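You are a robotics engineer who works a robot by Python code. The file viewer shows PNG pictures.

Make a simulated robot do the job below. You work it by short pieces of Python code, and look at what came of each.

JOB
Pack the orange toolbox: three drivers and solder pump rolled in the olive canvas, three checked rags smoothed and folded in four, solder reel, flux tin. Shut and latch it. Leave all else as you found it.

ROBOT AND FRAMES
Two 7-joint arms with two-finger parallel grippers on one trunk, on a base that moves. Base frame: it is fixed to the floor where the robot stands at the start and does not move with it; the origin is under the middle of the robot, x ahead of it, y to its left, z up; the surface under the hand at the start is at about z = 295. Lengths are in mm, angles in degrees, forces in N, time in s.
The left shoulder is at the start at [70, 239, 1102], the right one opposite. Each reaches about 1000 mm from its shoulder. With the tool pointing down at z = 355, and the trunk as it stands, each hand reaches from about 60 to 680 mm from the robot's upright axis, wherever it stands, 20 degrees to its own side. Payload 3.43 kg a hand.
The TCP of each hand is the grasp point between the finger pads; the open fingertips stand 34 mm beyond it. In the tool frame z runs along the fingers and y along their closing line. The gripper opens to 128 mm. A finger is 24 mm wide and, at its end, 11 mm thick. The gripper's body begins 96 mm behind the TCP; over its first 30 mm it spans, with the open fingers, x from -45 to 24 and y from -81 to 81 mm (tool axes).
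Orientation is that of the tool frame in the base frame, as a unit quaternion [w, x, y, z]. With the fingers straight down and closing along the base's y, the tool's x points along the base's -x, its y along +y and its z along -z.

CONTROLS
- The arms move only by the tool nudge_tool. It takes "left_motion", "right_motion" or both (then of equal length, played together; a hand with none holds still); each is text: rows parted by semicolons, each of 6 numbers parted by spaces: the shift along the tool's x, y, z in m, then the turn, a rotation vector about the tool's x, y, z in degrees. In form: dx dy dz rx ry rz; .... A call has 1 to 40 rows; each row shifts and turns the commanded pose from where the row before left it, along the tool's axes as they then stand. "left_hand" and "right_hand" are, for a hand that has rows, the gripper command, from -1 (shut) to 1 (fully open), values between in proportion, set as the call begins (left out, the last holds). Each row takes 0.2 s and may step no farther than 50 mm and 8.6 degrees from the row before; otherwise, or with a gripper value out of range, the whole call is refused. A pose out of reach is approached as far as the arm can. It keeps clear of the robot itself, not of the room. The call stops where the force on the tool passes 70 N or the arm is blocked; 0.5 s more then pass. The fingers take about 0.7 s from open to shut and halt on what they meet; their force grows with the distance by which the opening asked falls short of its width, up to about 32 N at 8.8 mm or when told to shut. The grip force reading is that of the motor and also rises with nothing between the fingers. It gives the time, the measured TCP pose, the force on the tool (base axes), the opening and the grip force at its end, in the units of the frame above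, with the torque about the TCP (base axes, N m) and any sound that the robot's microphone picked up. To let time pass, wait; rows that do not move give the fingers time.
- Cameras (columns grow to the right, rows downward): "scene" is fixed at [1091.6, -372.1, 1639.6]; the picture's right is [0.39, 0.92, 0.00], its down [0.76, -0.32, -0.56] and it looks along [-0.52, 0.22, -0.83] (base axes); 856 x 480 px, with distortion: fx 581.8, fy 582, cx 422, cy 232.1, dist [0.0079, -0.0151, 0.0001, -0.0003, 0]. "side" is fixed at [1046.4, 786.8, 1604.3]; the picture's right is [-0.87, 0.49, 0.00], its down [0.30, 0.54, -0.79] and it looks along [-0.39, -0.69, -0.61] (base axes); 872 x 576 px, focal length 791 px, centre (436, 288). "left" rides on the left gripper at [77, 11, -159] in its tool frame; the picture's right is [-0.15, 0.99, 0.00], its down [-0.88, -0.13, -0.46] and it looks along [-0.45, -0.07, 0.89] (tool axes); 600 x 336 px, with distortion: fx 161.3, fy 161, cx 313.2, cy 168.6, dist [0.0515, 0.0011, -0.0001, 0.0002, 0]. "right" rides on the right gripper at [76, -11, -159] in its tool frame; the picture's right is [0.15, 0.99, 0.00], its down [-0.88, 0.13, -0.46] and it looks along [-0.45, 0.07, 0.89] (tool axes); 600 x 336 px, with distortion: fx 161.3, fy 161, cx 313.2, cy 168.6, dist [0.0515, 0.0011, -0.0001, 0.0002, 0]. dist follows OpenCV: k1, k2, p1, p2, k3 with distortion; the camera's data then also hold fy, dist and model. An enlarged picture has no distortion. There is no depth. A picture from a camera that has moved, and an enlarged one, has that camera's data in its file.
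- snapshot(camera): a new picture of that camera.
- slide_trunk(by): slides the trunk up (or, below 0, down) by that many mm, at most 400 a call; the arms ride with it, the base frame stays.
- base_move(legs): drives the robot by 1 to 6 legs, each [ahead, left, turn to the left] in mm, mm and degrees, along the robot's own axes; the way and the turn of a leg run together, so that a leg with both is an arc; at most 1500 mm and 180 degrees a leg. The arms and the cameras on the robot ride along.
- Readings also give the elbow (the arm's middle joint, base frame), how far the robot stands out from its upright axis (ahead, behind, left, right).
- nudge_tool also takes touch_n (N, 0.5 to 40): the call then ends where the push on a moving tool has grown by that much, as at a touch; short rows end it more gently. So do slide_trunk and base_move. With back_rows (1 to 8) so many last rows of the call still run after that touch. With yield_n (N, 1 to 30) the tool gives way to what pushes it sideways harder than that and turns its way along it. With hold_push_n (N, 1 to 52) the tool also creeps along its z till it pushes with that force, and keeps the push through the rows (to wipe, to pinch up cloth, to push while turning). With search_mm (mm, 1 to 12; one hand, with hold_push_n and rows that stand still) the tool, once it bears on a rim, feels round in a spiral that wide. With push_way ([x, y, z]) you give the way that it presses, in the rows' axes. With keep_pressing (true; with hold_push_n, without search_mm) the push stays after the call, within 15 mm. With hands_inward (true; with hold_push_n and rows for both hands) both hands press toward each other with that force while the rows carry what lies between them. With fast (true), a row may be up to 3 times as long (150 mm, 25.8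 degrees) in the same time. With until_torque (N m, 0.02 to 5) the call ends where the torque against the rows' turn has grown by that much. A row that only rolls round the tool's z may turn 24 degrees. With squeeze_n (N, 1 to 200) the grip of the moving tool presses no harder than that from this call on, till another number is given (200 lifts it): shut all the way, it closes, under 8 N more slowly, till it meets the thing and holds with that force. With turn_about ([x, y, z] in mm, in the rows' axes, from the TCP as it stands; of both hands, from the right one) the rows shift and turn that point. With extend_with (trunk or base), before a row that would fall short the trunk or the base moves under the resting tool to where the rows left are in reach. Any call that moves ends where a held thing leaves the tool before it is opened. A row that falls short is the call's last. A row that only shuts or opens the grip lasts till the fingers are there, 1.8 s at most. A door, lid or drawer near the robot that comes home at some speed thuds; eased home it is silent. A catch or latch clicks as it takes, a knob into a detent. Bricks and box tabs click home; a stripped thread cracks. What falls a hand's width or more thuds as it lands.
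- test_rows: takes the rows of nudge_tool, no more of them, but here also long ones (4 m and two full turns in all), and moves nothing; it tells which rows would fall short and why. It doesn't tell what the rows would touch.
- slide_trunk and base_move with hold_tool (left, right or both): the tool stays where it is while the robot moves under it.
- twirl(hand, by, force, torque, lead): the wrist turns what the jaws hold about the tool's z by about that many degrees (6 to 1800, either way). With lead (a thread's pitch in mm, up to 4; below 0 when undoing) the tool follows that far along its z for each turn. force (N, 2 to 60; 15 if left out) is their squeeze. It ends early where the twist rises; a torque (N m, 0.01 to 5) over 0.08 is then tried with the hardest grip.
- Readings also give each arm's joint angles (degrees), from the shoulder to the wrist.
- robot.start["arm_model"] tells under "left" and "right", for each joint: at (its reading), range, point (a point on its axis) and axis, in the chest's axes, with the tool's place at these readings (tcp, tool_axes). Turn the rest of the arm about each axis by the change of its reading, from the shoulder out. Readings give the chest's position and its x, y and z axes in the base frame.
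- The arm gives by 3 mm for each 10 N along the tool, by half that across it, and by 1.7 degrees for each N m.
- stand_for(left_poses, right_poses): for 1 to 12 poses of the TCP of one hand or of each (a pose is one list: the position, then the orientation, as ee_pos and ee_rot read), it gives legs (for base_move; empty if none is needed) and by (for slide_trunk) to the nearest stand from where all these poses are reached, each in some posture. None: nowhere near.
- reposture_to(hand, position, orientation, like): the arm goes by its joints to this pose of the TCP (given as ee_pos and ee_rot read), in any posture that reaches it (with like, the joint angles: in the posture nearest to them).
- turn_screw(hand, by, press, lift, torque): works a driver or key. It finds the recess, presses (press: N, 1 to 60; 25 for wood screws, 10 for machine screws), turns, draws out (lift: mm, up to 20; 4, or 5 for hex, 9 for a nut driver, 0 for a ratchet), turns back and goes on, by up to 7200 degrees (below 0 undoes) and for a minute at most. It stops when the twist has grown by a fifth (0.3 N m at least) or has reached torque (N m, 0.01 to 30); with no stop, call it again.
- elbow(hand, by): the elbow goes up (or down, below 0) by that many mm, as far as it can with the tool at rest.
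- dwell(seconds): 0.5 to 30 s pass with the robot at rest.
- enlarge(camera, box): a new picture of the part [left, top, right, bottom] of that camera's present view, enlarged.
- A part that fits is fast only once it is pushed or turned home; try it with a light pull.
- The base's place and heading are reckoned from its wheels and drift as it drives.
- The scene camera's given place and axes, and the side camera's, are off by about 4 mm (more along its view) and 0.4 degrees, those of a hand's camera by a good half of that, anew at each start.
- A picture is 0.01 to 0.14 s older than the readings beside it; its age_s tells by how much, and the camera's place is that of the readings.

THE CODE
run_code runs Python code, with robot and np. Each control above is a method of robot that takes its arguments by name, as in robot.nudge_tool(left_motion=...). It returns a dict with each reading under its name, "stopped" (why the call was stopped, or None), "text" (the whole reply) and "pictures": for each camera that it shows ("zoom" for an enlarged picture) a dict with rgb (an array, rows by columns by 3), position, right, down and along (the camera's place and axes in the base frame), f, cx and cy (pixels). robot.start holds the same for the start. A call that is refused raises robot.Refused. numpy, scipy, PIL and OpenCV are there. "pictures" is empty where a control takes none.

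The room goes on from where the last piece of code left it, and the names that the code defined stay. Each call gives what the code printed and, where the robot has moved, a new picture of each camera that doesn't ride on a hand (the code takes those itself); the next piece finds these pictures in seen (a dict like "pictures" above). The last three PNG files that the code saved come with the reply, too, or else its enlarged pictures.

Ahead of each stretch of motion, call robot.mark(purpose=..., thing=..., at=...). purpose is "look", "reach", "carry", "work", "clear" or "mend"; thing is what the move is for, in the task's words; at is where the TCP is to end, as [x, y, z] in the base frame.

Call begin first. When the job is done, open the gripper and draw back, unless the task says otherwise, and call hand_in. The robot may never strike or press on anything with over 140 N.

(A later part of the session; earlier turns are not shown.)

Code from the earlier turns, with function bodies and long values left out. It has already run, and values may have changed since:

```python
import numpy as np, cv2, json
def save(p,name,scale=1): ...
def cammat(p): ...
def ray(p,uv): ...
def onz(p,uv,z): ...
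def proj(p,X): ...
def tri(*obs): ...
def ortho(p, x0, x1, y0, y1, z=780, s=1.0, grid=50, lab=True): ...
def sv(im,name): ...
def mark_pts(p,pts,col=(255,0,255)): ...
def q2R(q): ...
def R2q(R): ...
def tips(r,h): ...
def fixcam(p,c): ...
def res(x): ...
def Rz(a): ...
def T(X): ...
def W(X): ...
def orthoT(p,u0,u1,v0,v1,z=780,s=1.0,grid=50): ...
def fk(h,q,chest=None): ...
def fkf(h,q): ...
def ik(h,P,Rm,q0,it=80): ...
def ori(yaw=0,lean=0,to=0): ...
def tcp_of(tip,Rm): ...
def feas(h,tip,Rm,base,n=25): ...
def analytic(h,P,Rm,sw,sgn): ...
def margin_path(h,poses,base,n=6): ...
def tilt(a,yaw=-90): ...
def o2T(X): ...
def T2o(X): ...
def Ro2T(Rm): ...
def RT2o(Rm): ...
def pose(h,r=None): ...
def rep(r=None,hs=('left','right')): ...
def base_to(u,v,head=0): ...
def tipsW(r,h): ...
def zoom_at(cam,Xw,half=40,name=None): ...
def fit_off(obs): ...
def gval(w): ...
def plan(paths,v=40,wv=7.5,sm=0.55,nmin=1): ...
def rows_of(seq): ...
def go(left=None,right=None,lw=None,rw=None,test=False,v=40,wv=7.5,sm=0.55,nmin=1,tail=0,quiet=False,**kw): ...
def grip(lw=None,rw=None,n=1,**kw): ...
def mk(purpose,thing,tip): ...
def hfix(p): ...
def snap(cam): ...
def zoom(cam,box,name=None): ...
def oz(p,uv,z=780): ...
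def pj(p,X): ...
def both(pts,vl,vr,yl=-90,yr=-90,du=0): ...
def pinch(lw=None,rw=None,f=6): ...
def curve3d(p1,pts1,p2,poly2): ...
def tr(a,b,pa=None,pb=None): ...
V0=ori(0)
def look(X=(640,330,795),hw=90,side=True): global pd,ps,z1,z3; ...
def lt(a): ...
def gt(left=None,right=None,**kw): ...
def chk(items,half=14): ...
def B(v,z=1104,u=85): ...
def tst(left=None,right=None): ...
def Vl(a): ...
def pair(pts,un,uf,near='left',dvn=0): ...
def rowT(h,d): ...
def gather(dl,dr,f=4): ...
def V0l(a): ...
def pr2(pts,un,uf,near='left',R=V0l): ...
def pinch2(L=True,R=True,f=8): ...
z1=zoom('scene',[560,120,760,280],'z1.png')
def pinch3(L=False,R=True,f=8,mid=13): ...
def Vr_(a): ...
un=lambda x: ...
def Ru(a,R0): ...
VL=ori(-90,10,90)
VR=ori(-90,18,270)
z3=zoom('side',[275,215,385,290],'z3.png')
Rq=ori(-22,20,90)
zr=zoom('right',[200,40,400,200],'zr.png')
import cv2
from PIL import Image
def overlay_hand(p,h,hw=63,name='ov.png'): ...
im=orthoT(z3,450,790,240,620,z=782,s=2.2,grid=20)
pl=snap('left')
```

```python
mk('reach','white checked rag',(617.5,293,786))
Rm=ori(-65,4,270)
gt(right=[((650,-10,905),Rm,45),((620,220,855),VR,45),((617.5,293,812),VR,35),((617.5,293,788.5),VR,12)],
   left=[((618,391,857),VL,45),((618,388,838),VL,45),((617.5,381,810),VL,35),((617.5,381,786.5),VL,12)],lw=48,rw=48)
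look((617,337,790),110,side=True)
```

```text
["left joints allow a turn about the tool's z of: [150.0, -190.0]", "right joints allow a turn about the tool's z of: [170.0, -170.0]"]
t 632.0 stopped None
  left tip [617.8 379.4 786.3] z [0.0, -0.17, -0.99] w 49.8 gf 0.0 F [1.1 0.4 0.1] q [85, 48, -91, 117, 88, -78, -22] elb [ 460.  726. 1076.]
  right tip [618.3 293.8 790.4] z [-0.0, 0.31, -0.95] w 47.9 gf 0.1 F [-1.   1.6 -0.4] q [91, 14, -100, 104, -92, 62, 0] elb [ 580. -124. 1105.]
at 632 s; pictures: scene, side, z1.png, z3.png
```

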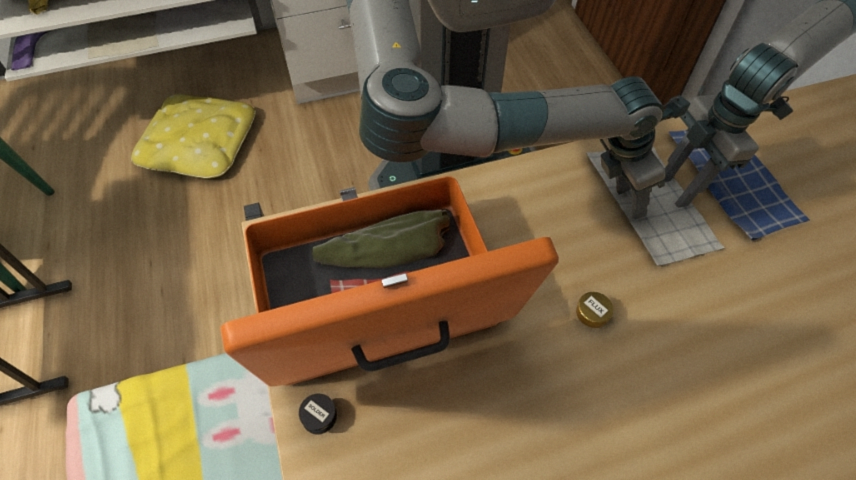

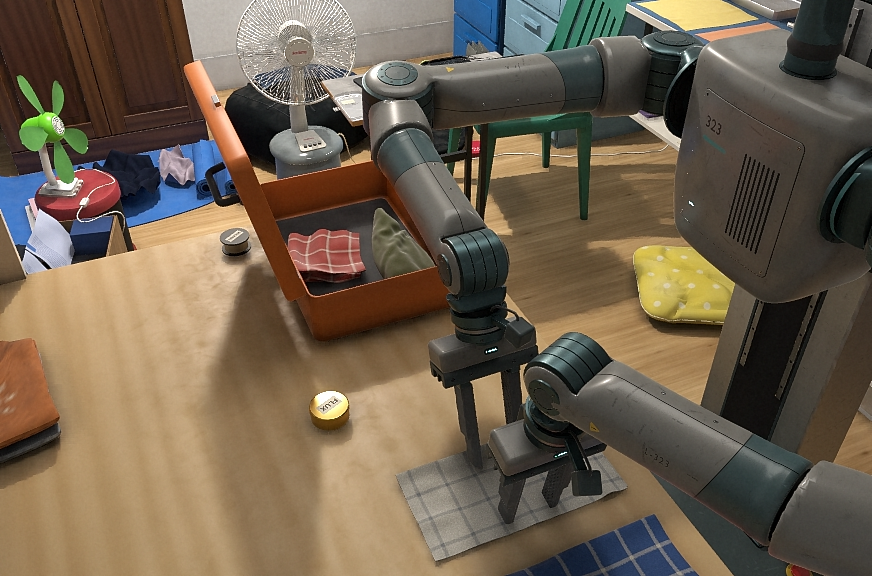

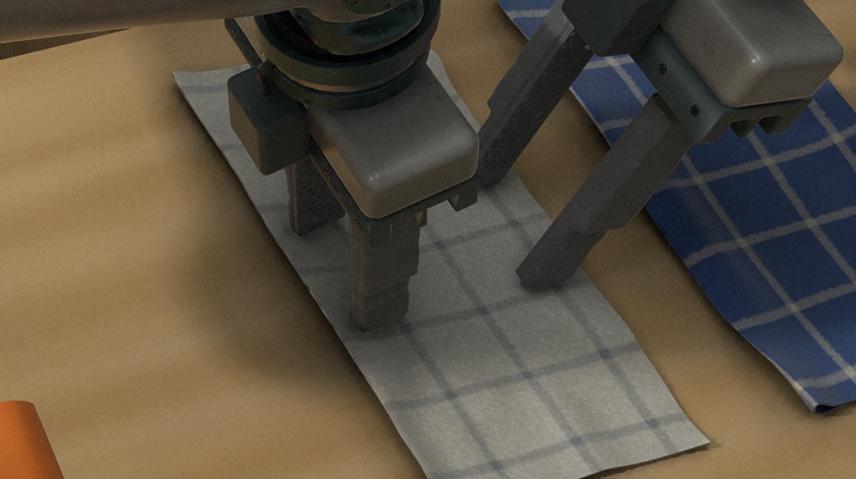

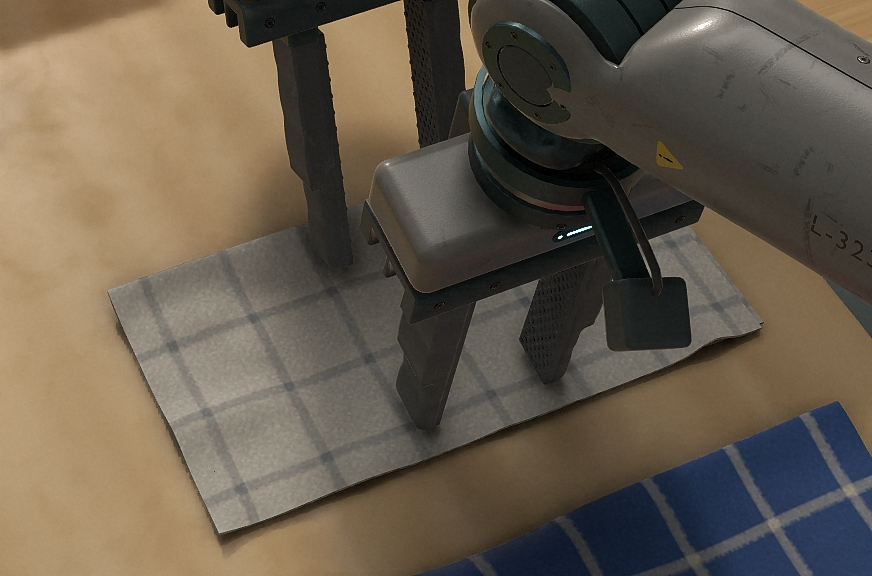

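```python
mk('work','white checked rag',(617.5,293,786))
pinch3(L=True,R=True,f=8,mid=13)
rep()
look((617,337,790),110,side=True)
```

```text
t 633.0 stopped None
  left tip [618.  378.5 784.3] z [0.0, -0.17, -0.99] w 47.7 gf 0.0 F [0.9 1.1 9.8] q [84, 48, -91, 117, 88, -78, -22] elb [ 461.  725. 1074.]
  right tip [617.8 295.1 785.5] z [-0.0, 0.31, -0.95] w 47.9 gf 0.1 F [-0.9  1.5  2.8] q [90, 14, -100, 103, -92, 62, 0] elb [ 581. -122. 1102.]
["left joints allow a turn about the tool's z of: [150.0, -190.0]", "right joints allow a turn about the tool's z of: [170.0, -170.0]"]
t 634.4 stopped None
  left tip [617.7 377.6 784.4] z [0.0, -0.17, -0.99] w 13.2 gf 3.1 F [ 0.5 -0.8  7. ] q [84, 48, -91, 117, 88, -78, -22] elb [ 461.  724. 1074.]
  right tip [618.1 296.1 785.4] z [0.0, 0.31, -0.95] w 13.0 gf 2.1 F [-0.4  1.1  8.2] q [90, 14, -100, 103, -92, 62, 0] elb [ 581. -121. 1101.]
["left joints allow a turn about the tool's z of: [150.0, -190.0]", "right joints allow a turn about the tool's z of: [170.0, -170.0]"]
t 640.6 stopped None
  left tip [617.9 378.1 785.4] z [0.0, -0.17, -0.98] w 2.9 gf 3.5 F [ 1.  -0.8  0.5] q [84, 48, -91, 117, 88, -78, -22] elb [ 461.  725. 1074.]
  right tip [618.6 295.8 786.3] z [-0.0, 0.31, -0.95] w 5.0 gf 7.1 F [-1.6  1.5  1. ] q [90, 14, -100, 103, -92, 62, 0] elb [ 581. -121. 1102.]
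t 640.6 stopped None
  left tip [617.9 378.1 785.4] z [0.0, -0.17, -0.98] w 2.9 gf 3.5 F [ 1.  -0.8  0.5] q [84, 48, -91, 117, 88, -78, -22] elb [ 461.  725. 1074.]
  right tip [618.6 295.8 786.3] z [-0.0, 0.31, -0.95] w 5.0 gf 7.1 F [-1.6  1.5  1. ] q [90, 14, -100, 103, -92, 62, 0] elb [ 581. -121. 1102.]
at 641 s; pictures: scene, side, z1.png, z3.png
```

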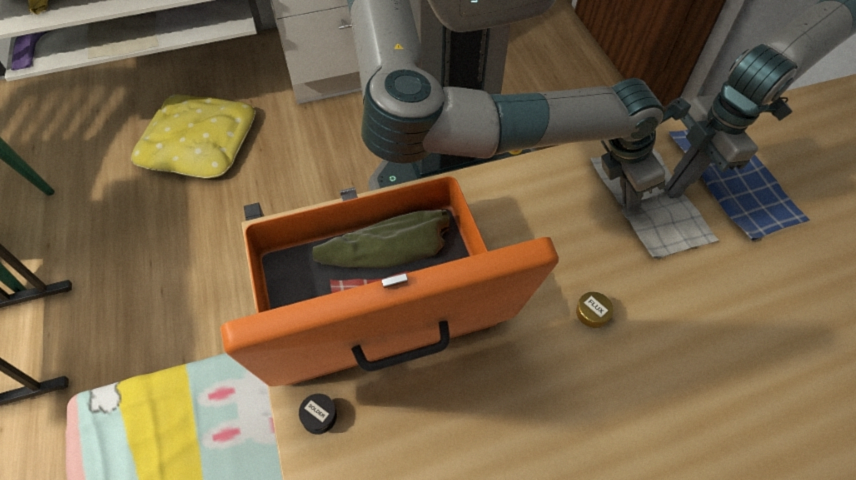

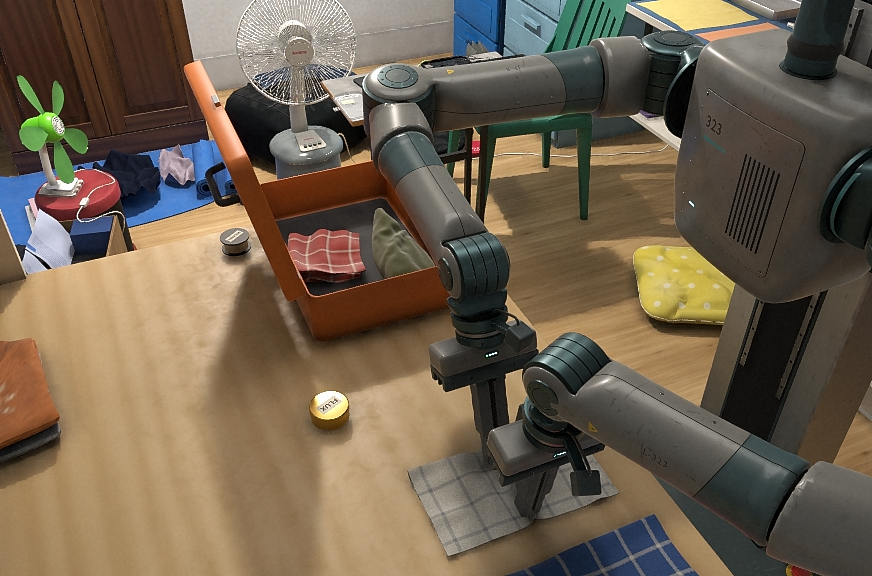

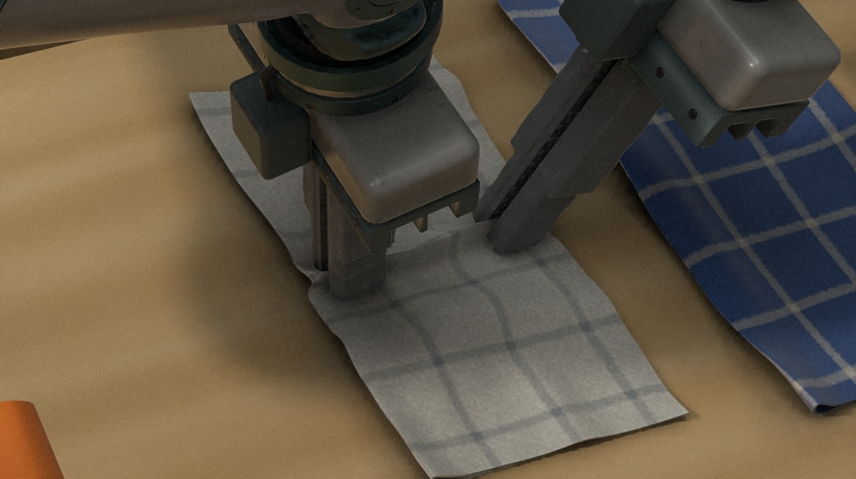

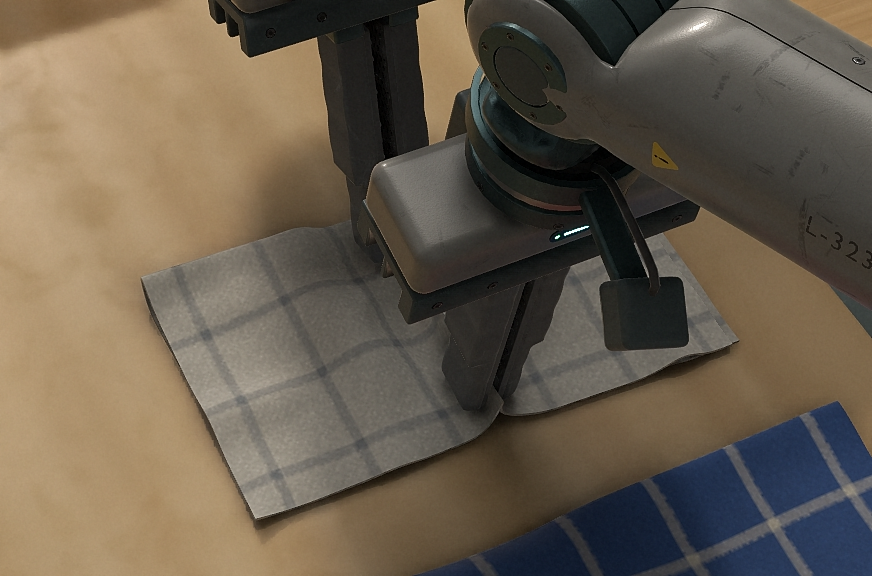

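```python
mk('carry','white checked rag',(620,270,975))
dL=np.array([0,42,-0.5]); dR=np.array([0,-42,0.5])
def two(pts):
    L=[(tuple(np.array(c,float)+dL),Ru(a,VL),s) for c,a,s in pts]
    R=[(tuple(np.array(c,float)+dR),Ru(a,VR),s) for c,a,s in pts]
    return dict(left=L,right=R)
gt(**two([((618,337,830),0,14),((618,337,905),0,22),((620,310,975),0,28)]),tail=1)
look((620,310,920),110,side=True)
```

```text
["left joints allow a turn about the tool's z of: [150.0, -220.0]", "right joints allow a turn about the tool's z of: [230.0, -170.0]"]
t 643.5 stopped None
  left tip [619.6 351.8 973.3] z [-0.0, -0.17, -0.98] w 2.3 gf 32.1 F [ 0.8 -0.5 -0.8] q [100, 43, -82, 113, 106, -92, -18] elb [ 479.  699. 1170.]
  right tip [619.1 267.8 975.4] z [0.0, 0.31, -0.95] w 2.1 gf 32.0 F [-1.1  1.5 -0.4] q [105, 18, -88, 104, -74, 74, -4] elb [ 562. -149. 1212.]
at 644 s; pictures: scene, side, z1.png, z3.png
```

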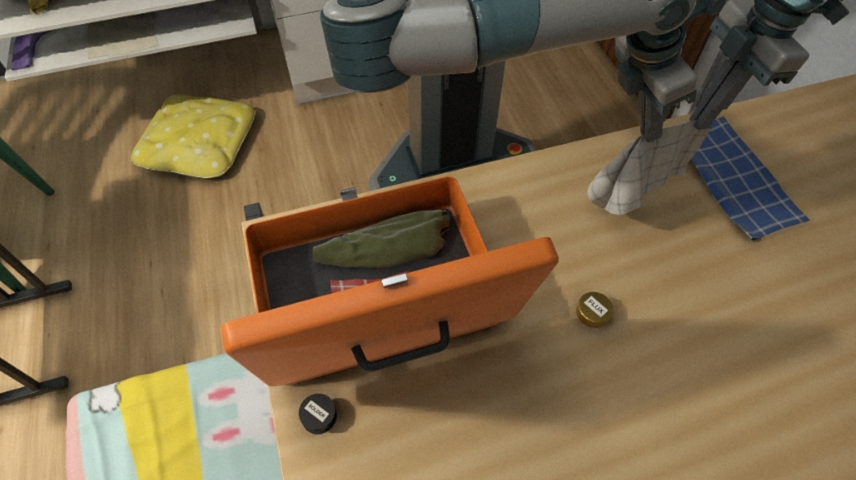

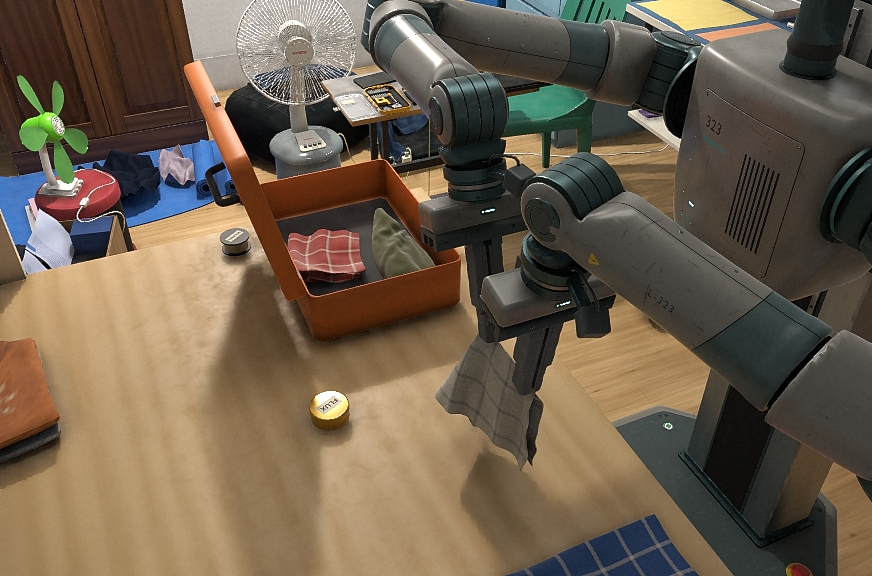

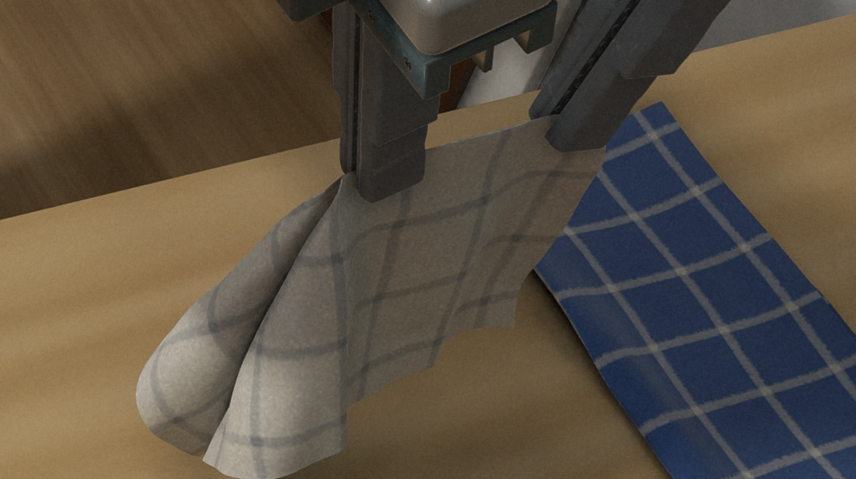

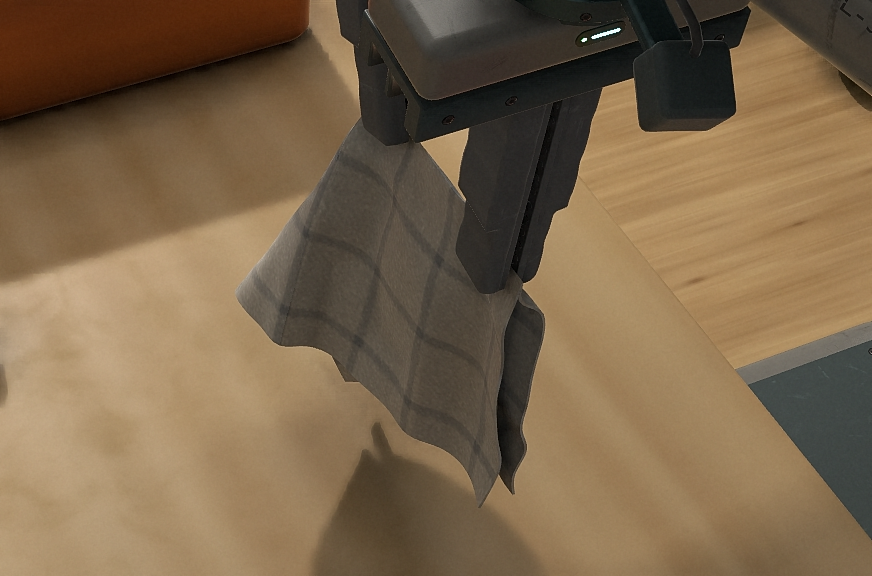

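```python
look((620,300,900),130,side=True)
zr=zoom('right',[200,60,420,230],'zr.png')
```

```text
at 644 s; pictures: z1.png, z3.png, zr.png
```

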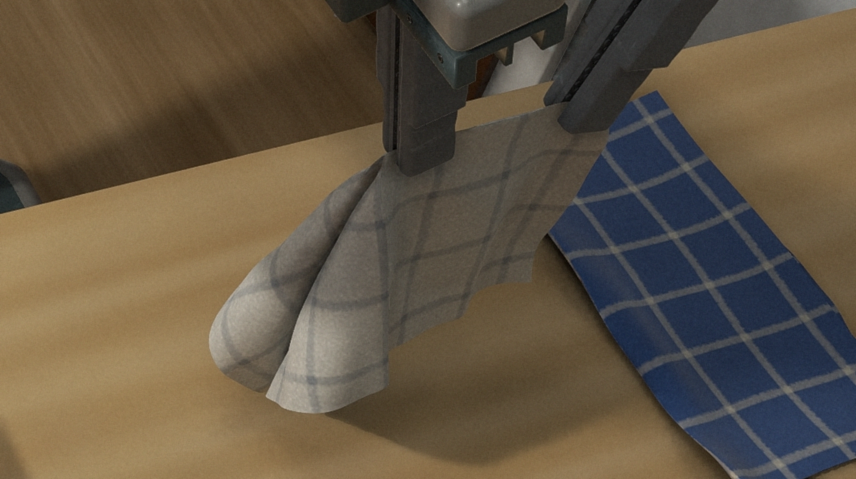

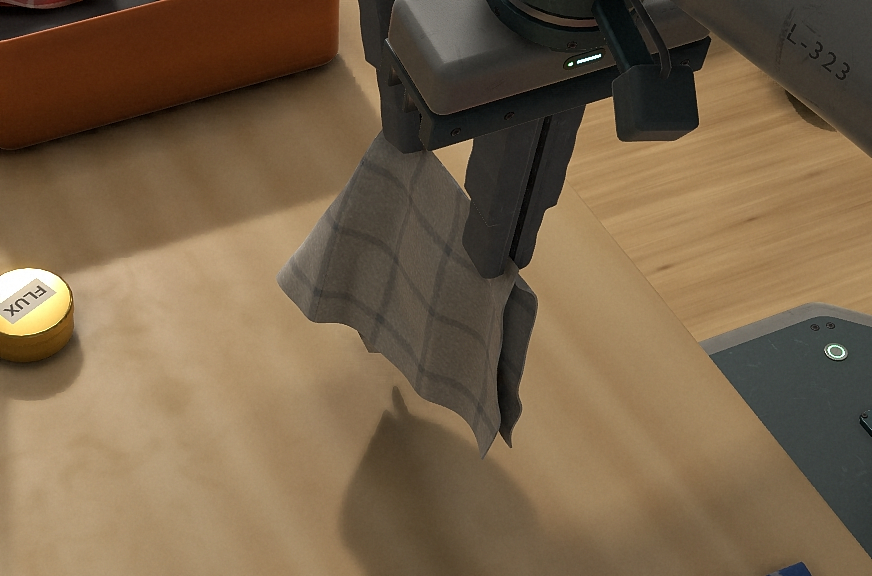

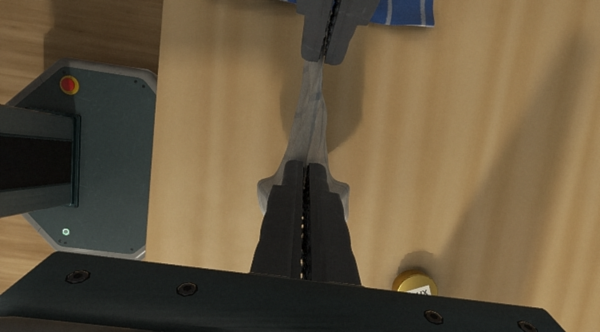

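```python
print('open corner',tr((533,279),(483,459),z1,z3))
print('mid',tr((463,317),(420,394),z1,z3))
print('stripe',tr((388,385),(310,320),z1,z3))
print('bulge',tr((335,410),(278,281),z1,z3))
for z in (860,870,880):
    print(z,'spine corner',np.round(oz(z1,(266,396),z)),'front bulge',np.round(oz(z1,(210,345),z)), 'front half pt', np.round(oz(z3,(370,351),z)), 'front open', np.round(oz(z3,(511,447),z)))
```

```text
open corner (array([628.8, 373.5, 853.7]), array([0.1, 0.1]))
mid (array([639.9, 324.5, 854.3]), array([0.8, 0.8]))
stripe (array([672.6, 260.6, 860.8]), array([0.1, 0.1]))
bulge (array([677.6, 227.8, 860.5]), array([0.7, 0.7]))
860 spine corner [660. 199. 860.] front bulge [622. 187. 860.] front half pt [652. 292. 860.] front open [616. 377. 860.]
870 spine corner [666. 193. 870.] front bulge [628. 181. 870.] front half pt [657. 300. 870.] front open [620. 384. 870.]
880 spine corner [672. 187. 880.] front bulge [635. 176. 880.] front half pt [661. 308. 880.] front open [625. 391. 880.]
at 644 s; pictures: none, as the robot has not moved
```

```python
look((635,290,905),95,side=True)
def enh(p,name,lo=40,hi=170):
    a=(p['rgb'].astype(float)-lo)/(hi-lo)*255
    Image.fromarray(np.clip(a,0,255).astype(np.uint8)).save(name)
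enh(z1,'z1.png',40,190); enh(z3,'z3.png',20,140)
zl=zoom('left',[230,80,400,230],'zl.png')
```

```text
at 644 s; pictures: z1.png, z3.png, zl.png
```

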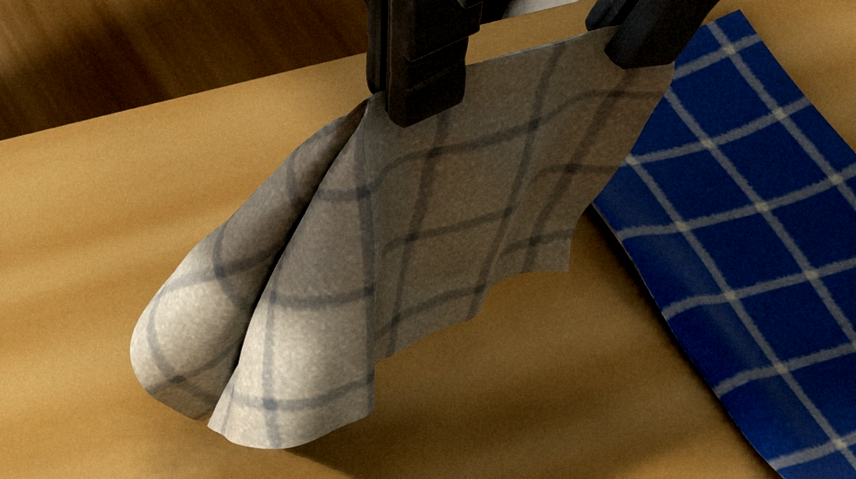

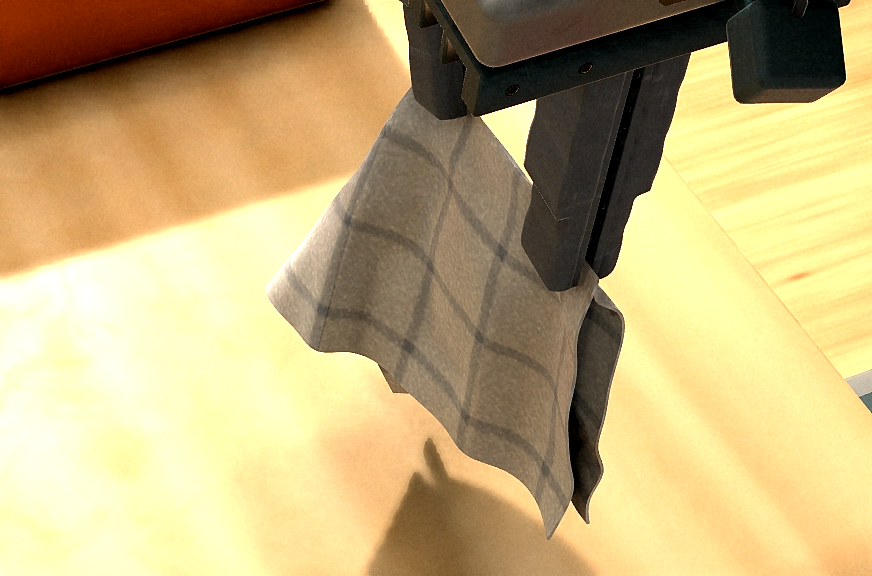

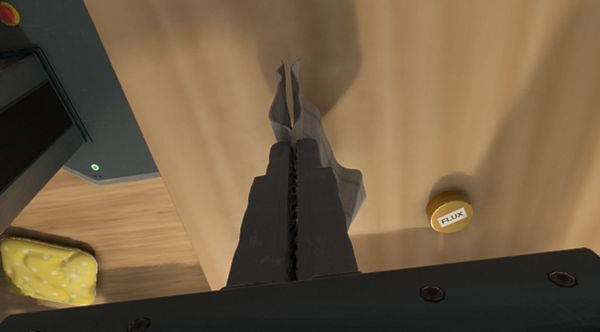

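```python
for z in (790,800,820,840): print(z,np.round(oz(z3,(398,392),z)), np.round(pj(z1,oz(z3,(398,392),z))))
from scipy.spatial.transform import Rotation as Rot
def rigid(c,Q,s):
    c=np.array(c,float)
    return (tuple(c+Q@dL),Q@VL,s),(tuple(c+Q@dR),Q@VR,s)
def twoQ(lst):
    P=[rigid(*a) for a in lst]
    return dict(left=[p[0] for p in P],right=[p[1] for p in P])
def Qx(th,yaw=0,pitch=0):
    # th: right hand up (in-plane), pitch: about v (neg = bodies toward robot), yaw about z
    return (Rot.from_euler('z',yaw,degrees=True)*Rot.from_euler('y',pitch,degrees=True)*Rot.from_euler('x',-th,degrees=True)).as_matrix()
a,b=rigid((600,250,985),Qx(45),20)
print(np.round(a[0]),np.round(a[1][:,2],2),np.round(b[0]),np.round(b[1][:,2],2))
print(tst(**twoQ([((610,280,980),Qx(22),20),((600,250,985),Qx(45),20)])))
```

```text
790 [623. 237. 790.] [[205. 436.]]
800 [627. 245. 800.] [[235. 424.]]
820 [635. 261. 820.] [[295. 400.]]
840 [643. 277. 840.] [[358. 375.]]
[600. 279. 955.] [-0.  -0.8 -0.6] [ 600.  221. 1015.] [ 0.  -0.5 -0.9]
every row is in reach
None
at 644 s; pictures: scene, side
```

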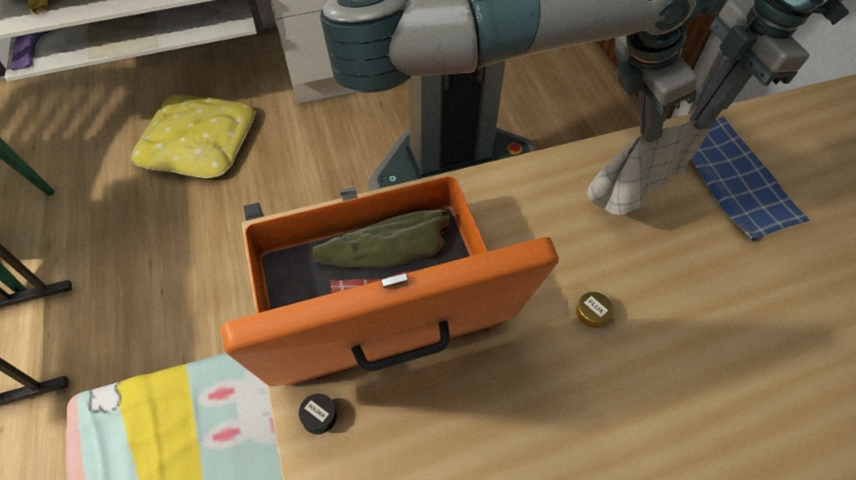

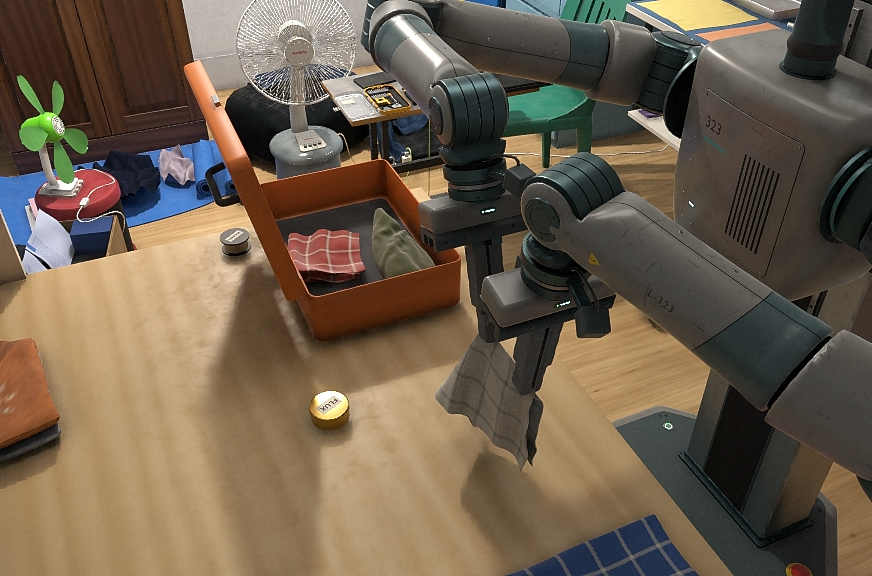

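```python
mk('mend','white checked rag',(600,221,1020))
gt(**twoQ([((610,280,985),Qx(24),20),((600,250,990),Qx(48),20)]),tail=3)
look((600,230,915),125,side=True)
enh(z1,'z1.png',30,200); enh(z3,'z3.png',20,170)
```

```text
["left joints allow a turn about the tool's z of: [140.0, -250.0]", "right joints allow a turn about the tool's z of: [110.0, -160.0]"]
t 647.1 stopped None
  left tip [599.9 278.5 958.9] z [-0.0, -0.85, -0.53] w 2.3 gf 31.9 F [ 2.3 -1.8 -1.6] q [74, 58, -69, 119, 120, -52, -40] elb [ 399.  774. 1047.]
  right tip [ 600.4  222.4 1020.6] z [-0.01, -0.5, -0.87] w 2.1 gf 31.6 F [ 1.2  0.  -1.3] q [124, -7, -109, 83, -58, 104, -10] elb [ 513.   35. 1329.]
at 650 s; pictures: scene, side, z1.png, z3.png
```

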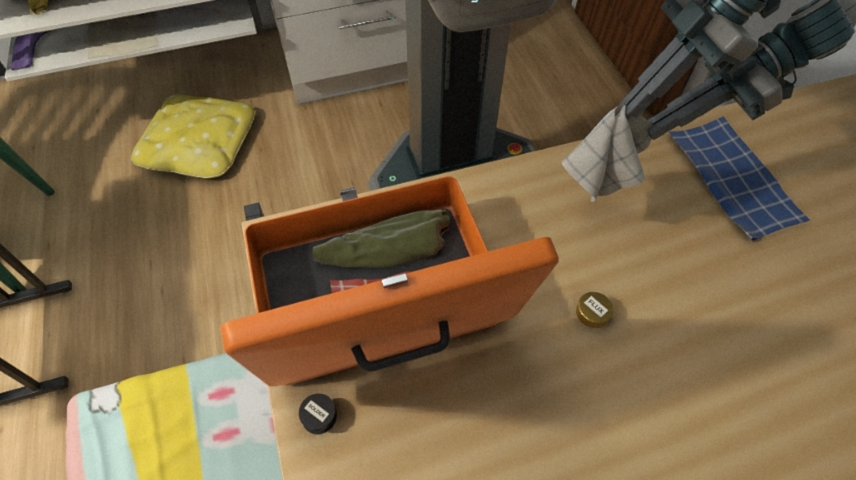

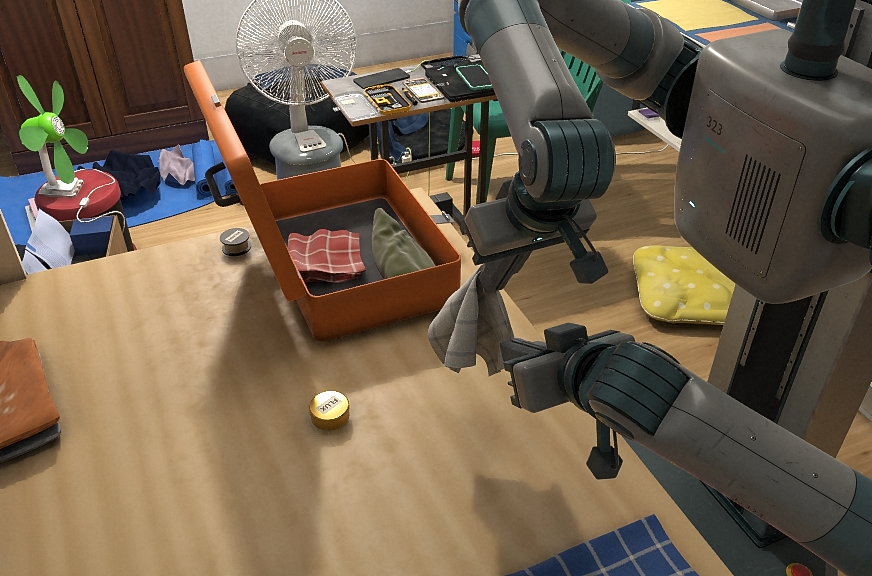

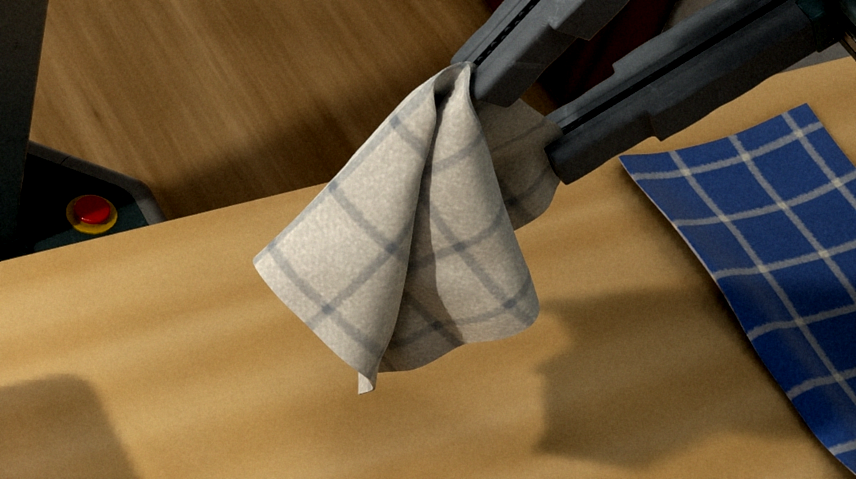

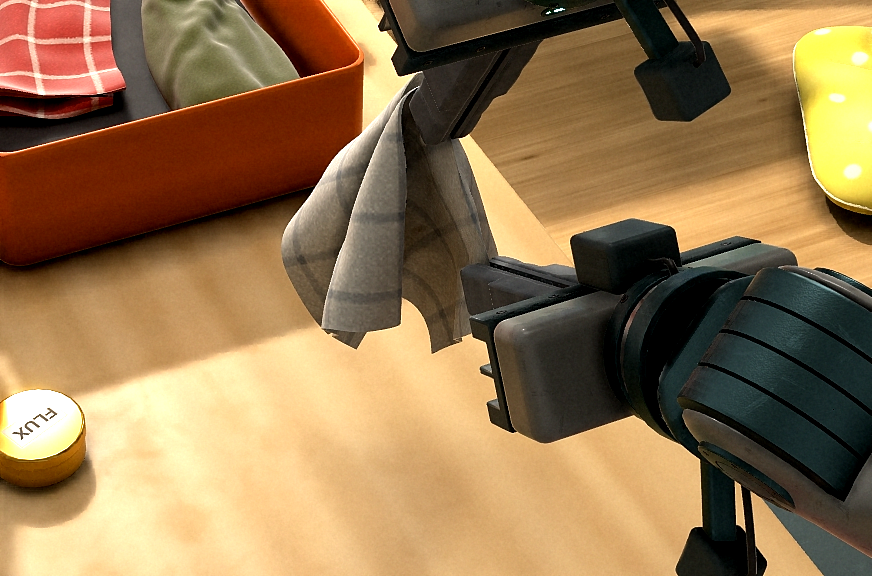

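```python
mk('mend','white checked rag',(720,260,1090))
gt(**twoQ([((630,250,1020),Qx(20),25),((670,240,1060),Qx(-10),25)]))
grip(rw=24,n=1)
gt(left=[((690,285,1090),ori(-65,0,0),25),((725,262,1095),V0,25)],
   right=[((670,130,1060),ori(-80,24,270),25),((670,40,1000),ori(-40,10,270),25)],tail=4)
look((725,260,950),190,side=True)
```

```text
["left joints allow a turn about the tool's z of: [150.0, -220.0]", "right joints allow a turn about the tool's z of: [240.0, -160.0]"]
t 654.0 stopped None
  left tip [ 669.4  280.4 1066.2] z [0.0, 0.0, -1.0] w 2.3 gf 32.3 F [ 1.2 -0.1  0.2] q [112, 25, -85, 93, 110, -102, -19] elb [ 526.  578. 1257.]
  right tip [ 669.7  199.2 1053.9] z [0.01, 0.47, -0.88] w 2.1 gf 31.4 F [-1.8  1.7  0.3] q [112, 29, -92, 98, -61, 70, -21] elb [ 520. -230. 1250.]
["right joints allow a turn about the tool's z of: [240.0, -160.0]"]
t 655.0 stopped None
  right tip [ 669.7  198.4 1053. ] z [0.01, 0.47, -0.88] w 24.1 gf 0.0 F [-1.4  2.   0.5] q [112, 29, -92, 98, -61, 69, -21] elb [ 520. -231. 1249.]
["left joints allow a turn about the tool's z of: [230.0, -140.0]", "right joints allow a turn about the tool's z of: [270.0, -100.0]"]
t 659.4 stopped None
  left tip [ 725.1  261.9 1094.8] z [0.0, 0.0, -1.0] w 2.3 gf 32.2 F [-1.5 -2.1 -0.9] q [119, 18, -97, 76, 116, -98, 58] elb [ 521.  530. 1303.]
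  right tip [670.3  40.  999.6] z [-0.01, 0.18, -0.98] w 24.1 gf 0.0 F [-1.2  2.   0. ] q [109, 39, -92, 102, -69, 88, -76] elb [ 493. -294. 1220.]
at 662 s; pictures: scene, side, z1.png, z3.png
```

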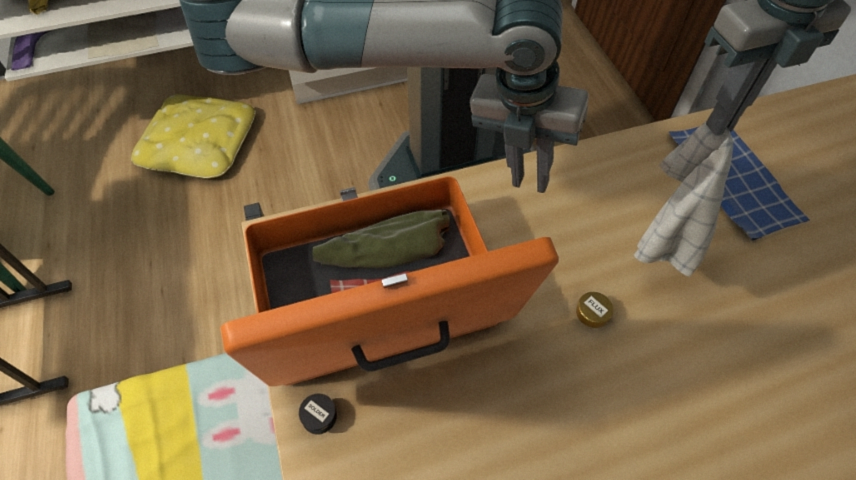

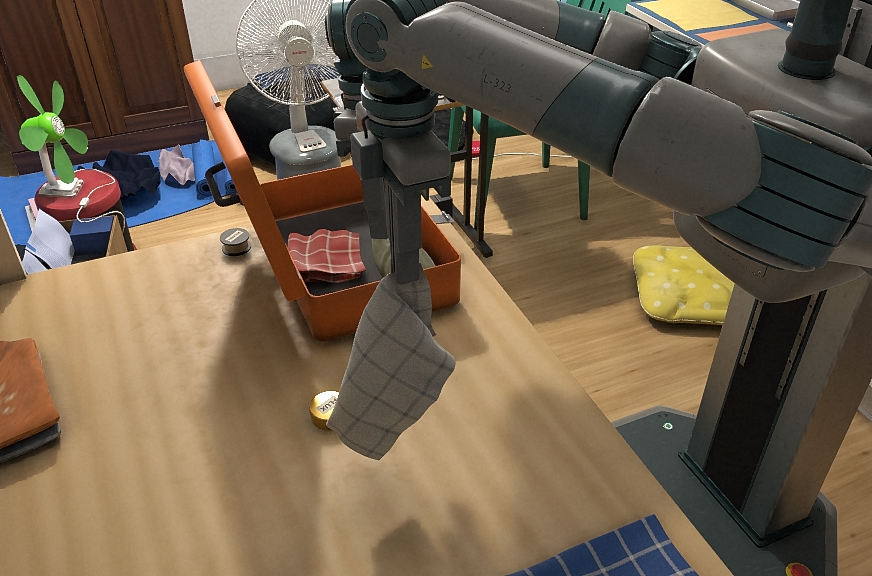

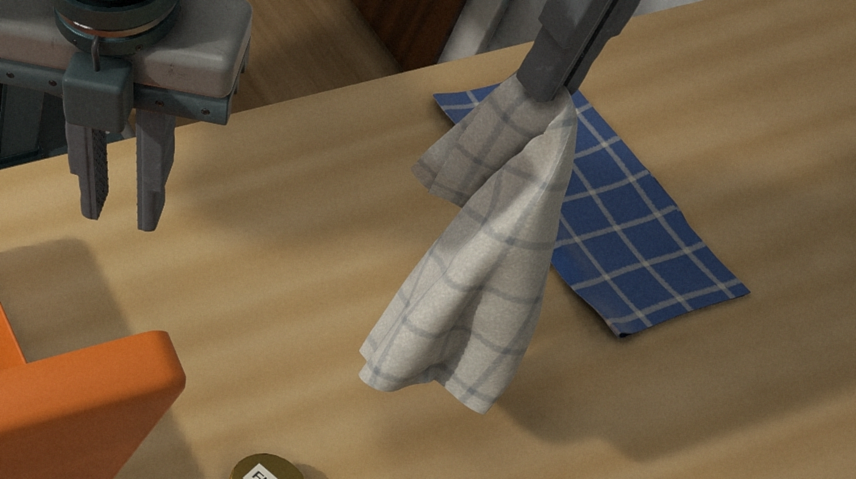

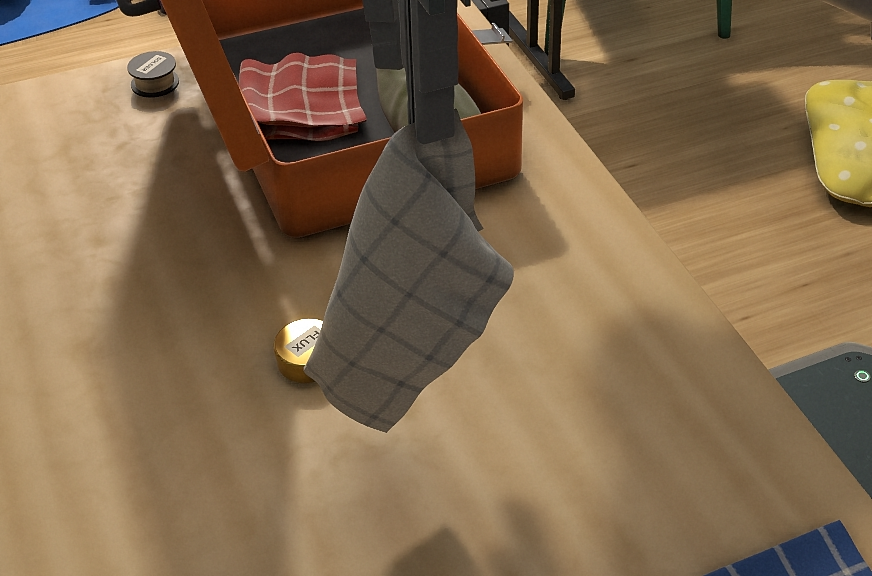

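```python
mk('mend','white checked rag',(500,262,800))
gt(left=[((712,262,1062),V0,22),((600,262,930),V0,26),((505,262,812),V0,24),((495,262,800),V0,14)],
   right=[((670,40,990),ori(-35,10,270),25),((680,60,960),ori(-20,8,270),25),((700,80,930),ori(-5,4,270),25),((700,82,925),V0,25)],rw=60)
look((630,262,790),190,side=True)
im=orthoT(z1,450,830,100,440,z=784,s=2.0,grid=20); sv(im,'o1.png')
```

```text
["left joints allow a turn about the tool's z of: [270.0, -60.0]", "right joints allow a turn about the tool's z of: [300.0, -60.0]"]
t 666.8 stopped None
  left tip [493.6 262.3 801. ] z [-0.01, 0.0, -1.0] w 2.3 gf 31.8 F [-1.8 -2.2 -1.3] q [103, 24, -110, 133, 88, -71, 106] elb [ 549.  576. 1183.]
  right tip [700.6  83.4 924.9] z [0.0, -0.0, -1.0] w 60.1 gf 0.0 F [-1.3  1.3 -0.7] q [103, 28, -94, 96, -79, 90, -111] elb [ 544. -219. 1190.]
at 667 s; pictures: scene, side, z1.png, z3.png, o1.png
```

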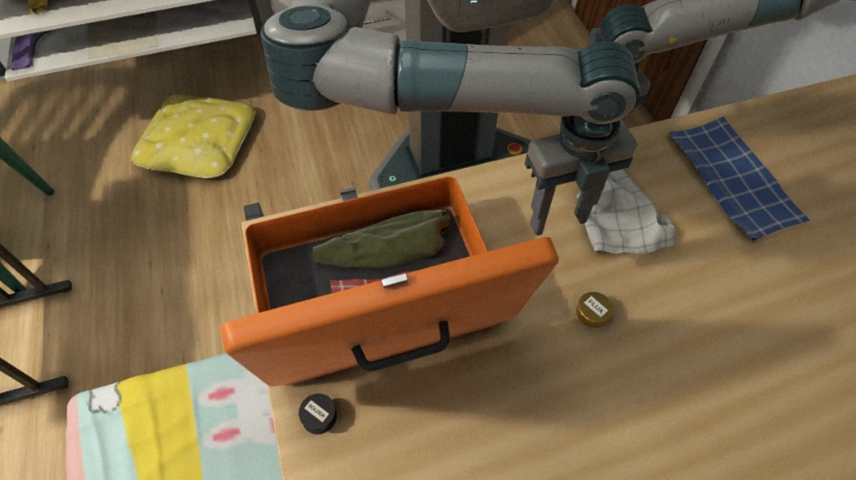

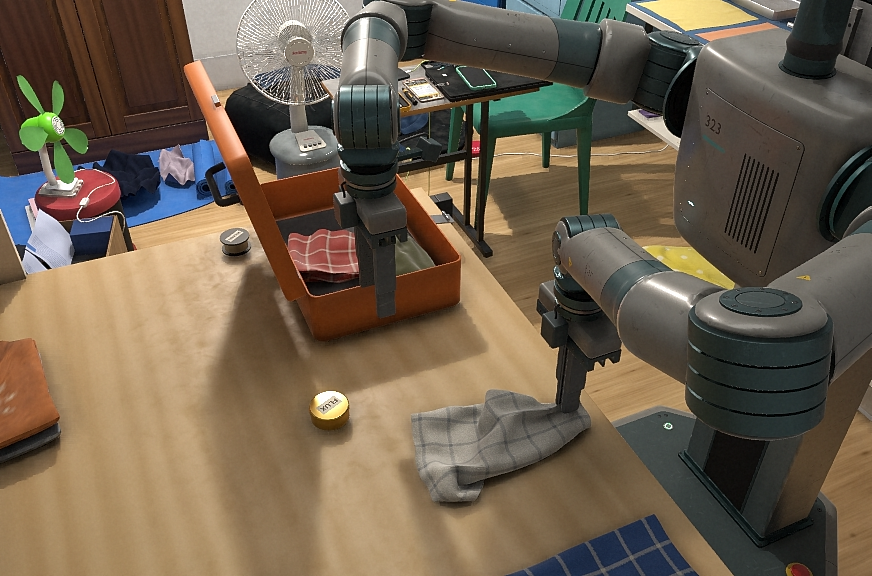

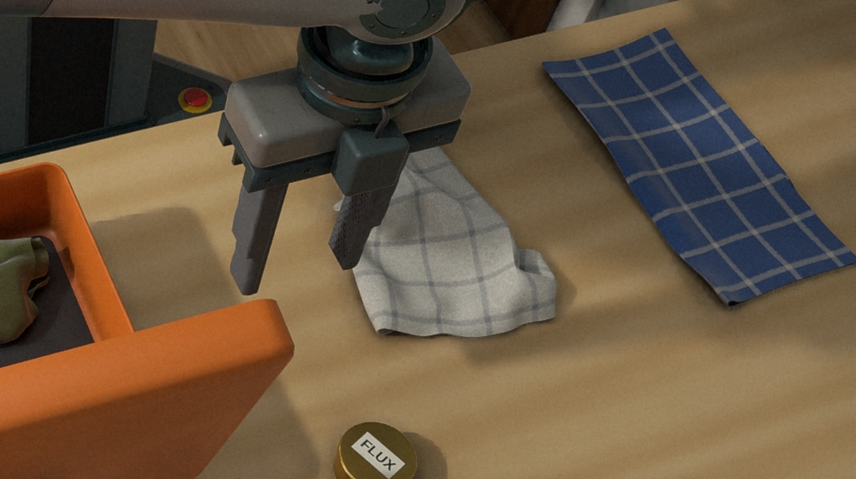

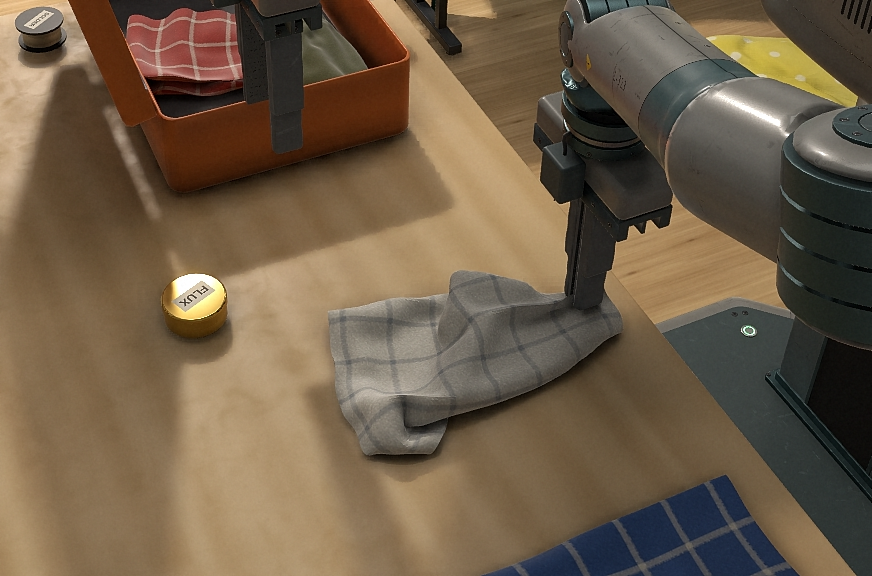

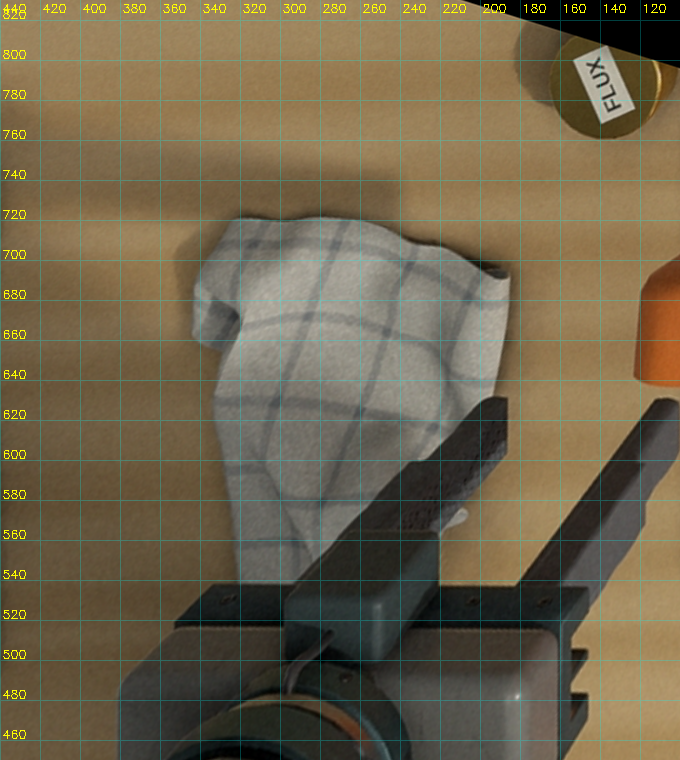

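```python
look((610,270,795),125,side=True)
enh(z3,'z3.png',30,190)
zl=zoom('left',[200,120,420,260],'zl.png')
zr=zoom('right',[330,60,600,220],'zr.png')
```

```text
at 667 s; pictures: z3.png, zl.png, zr.png
```

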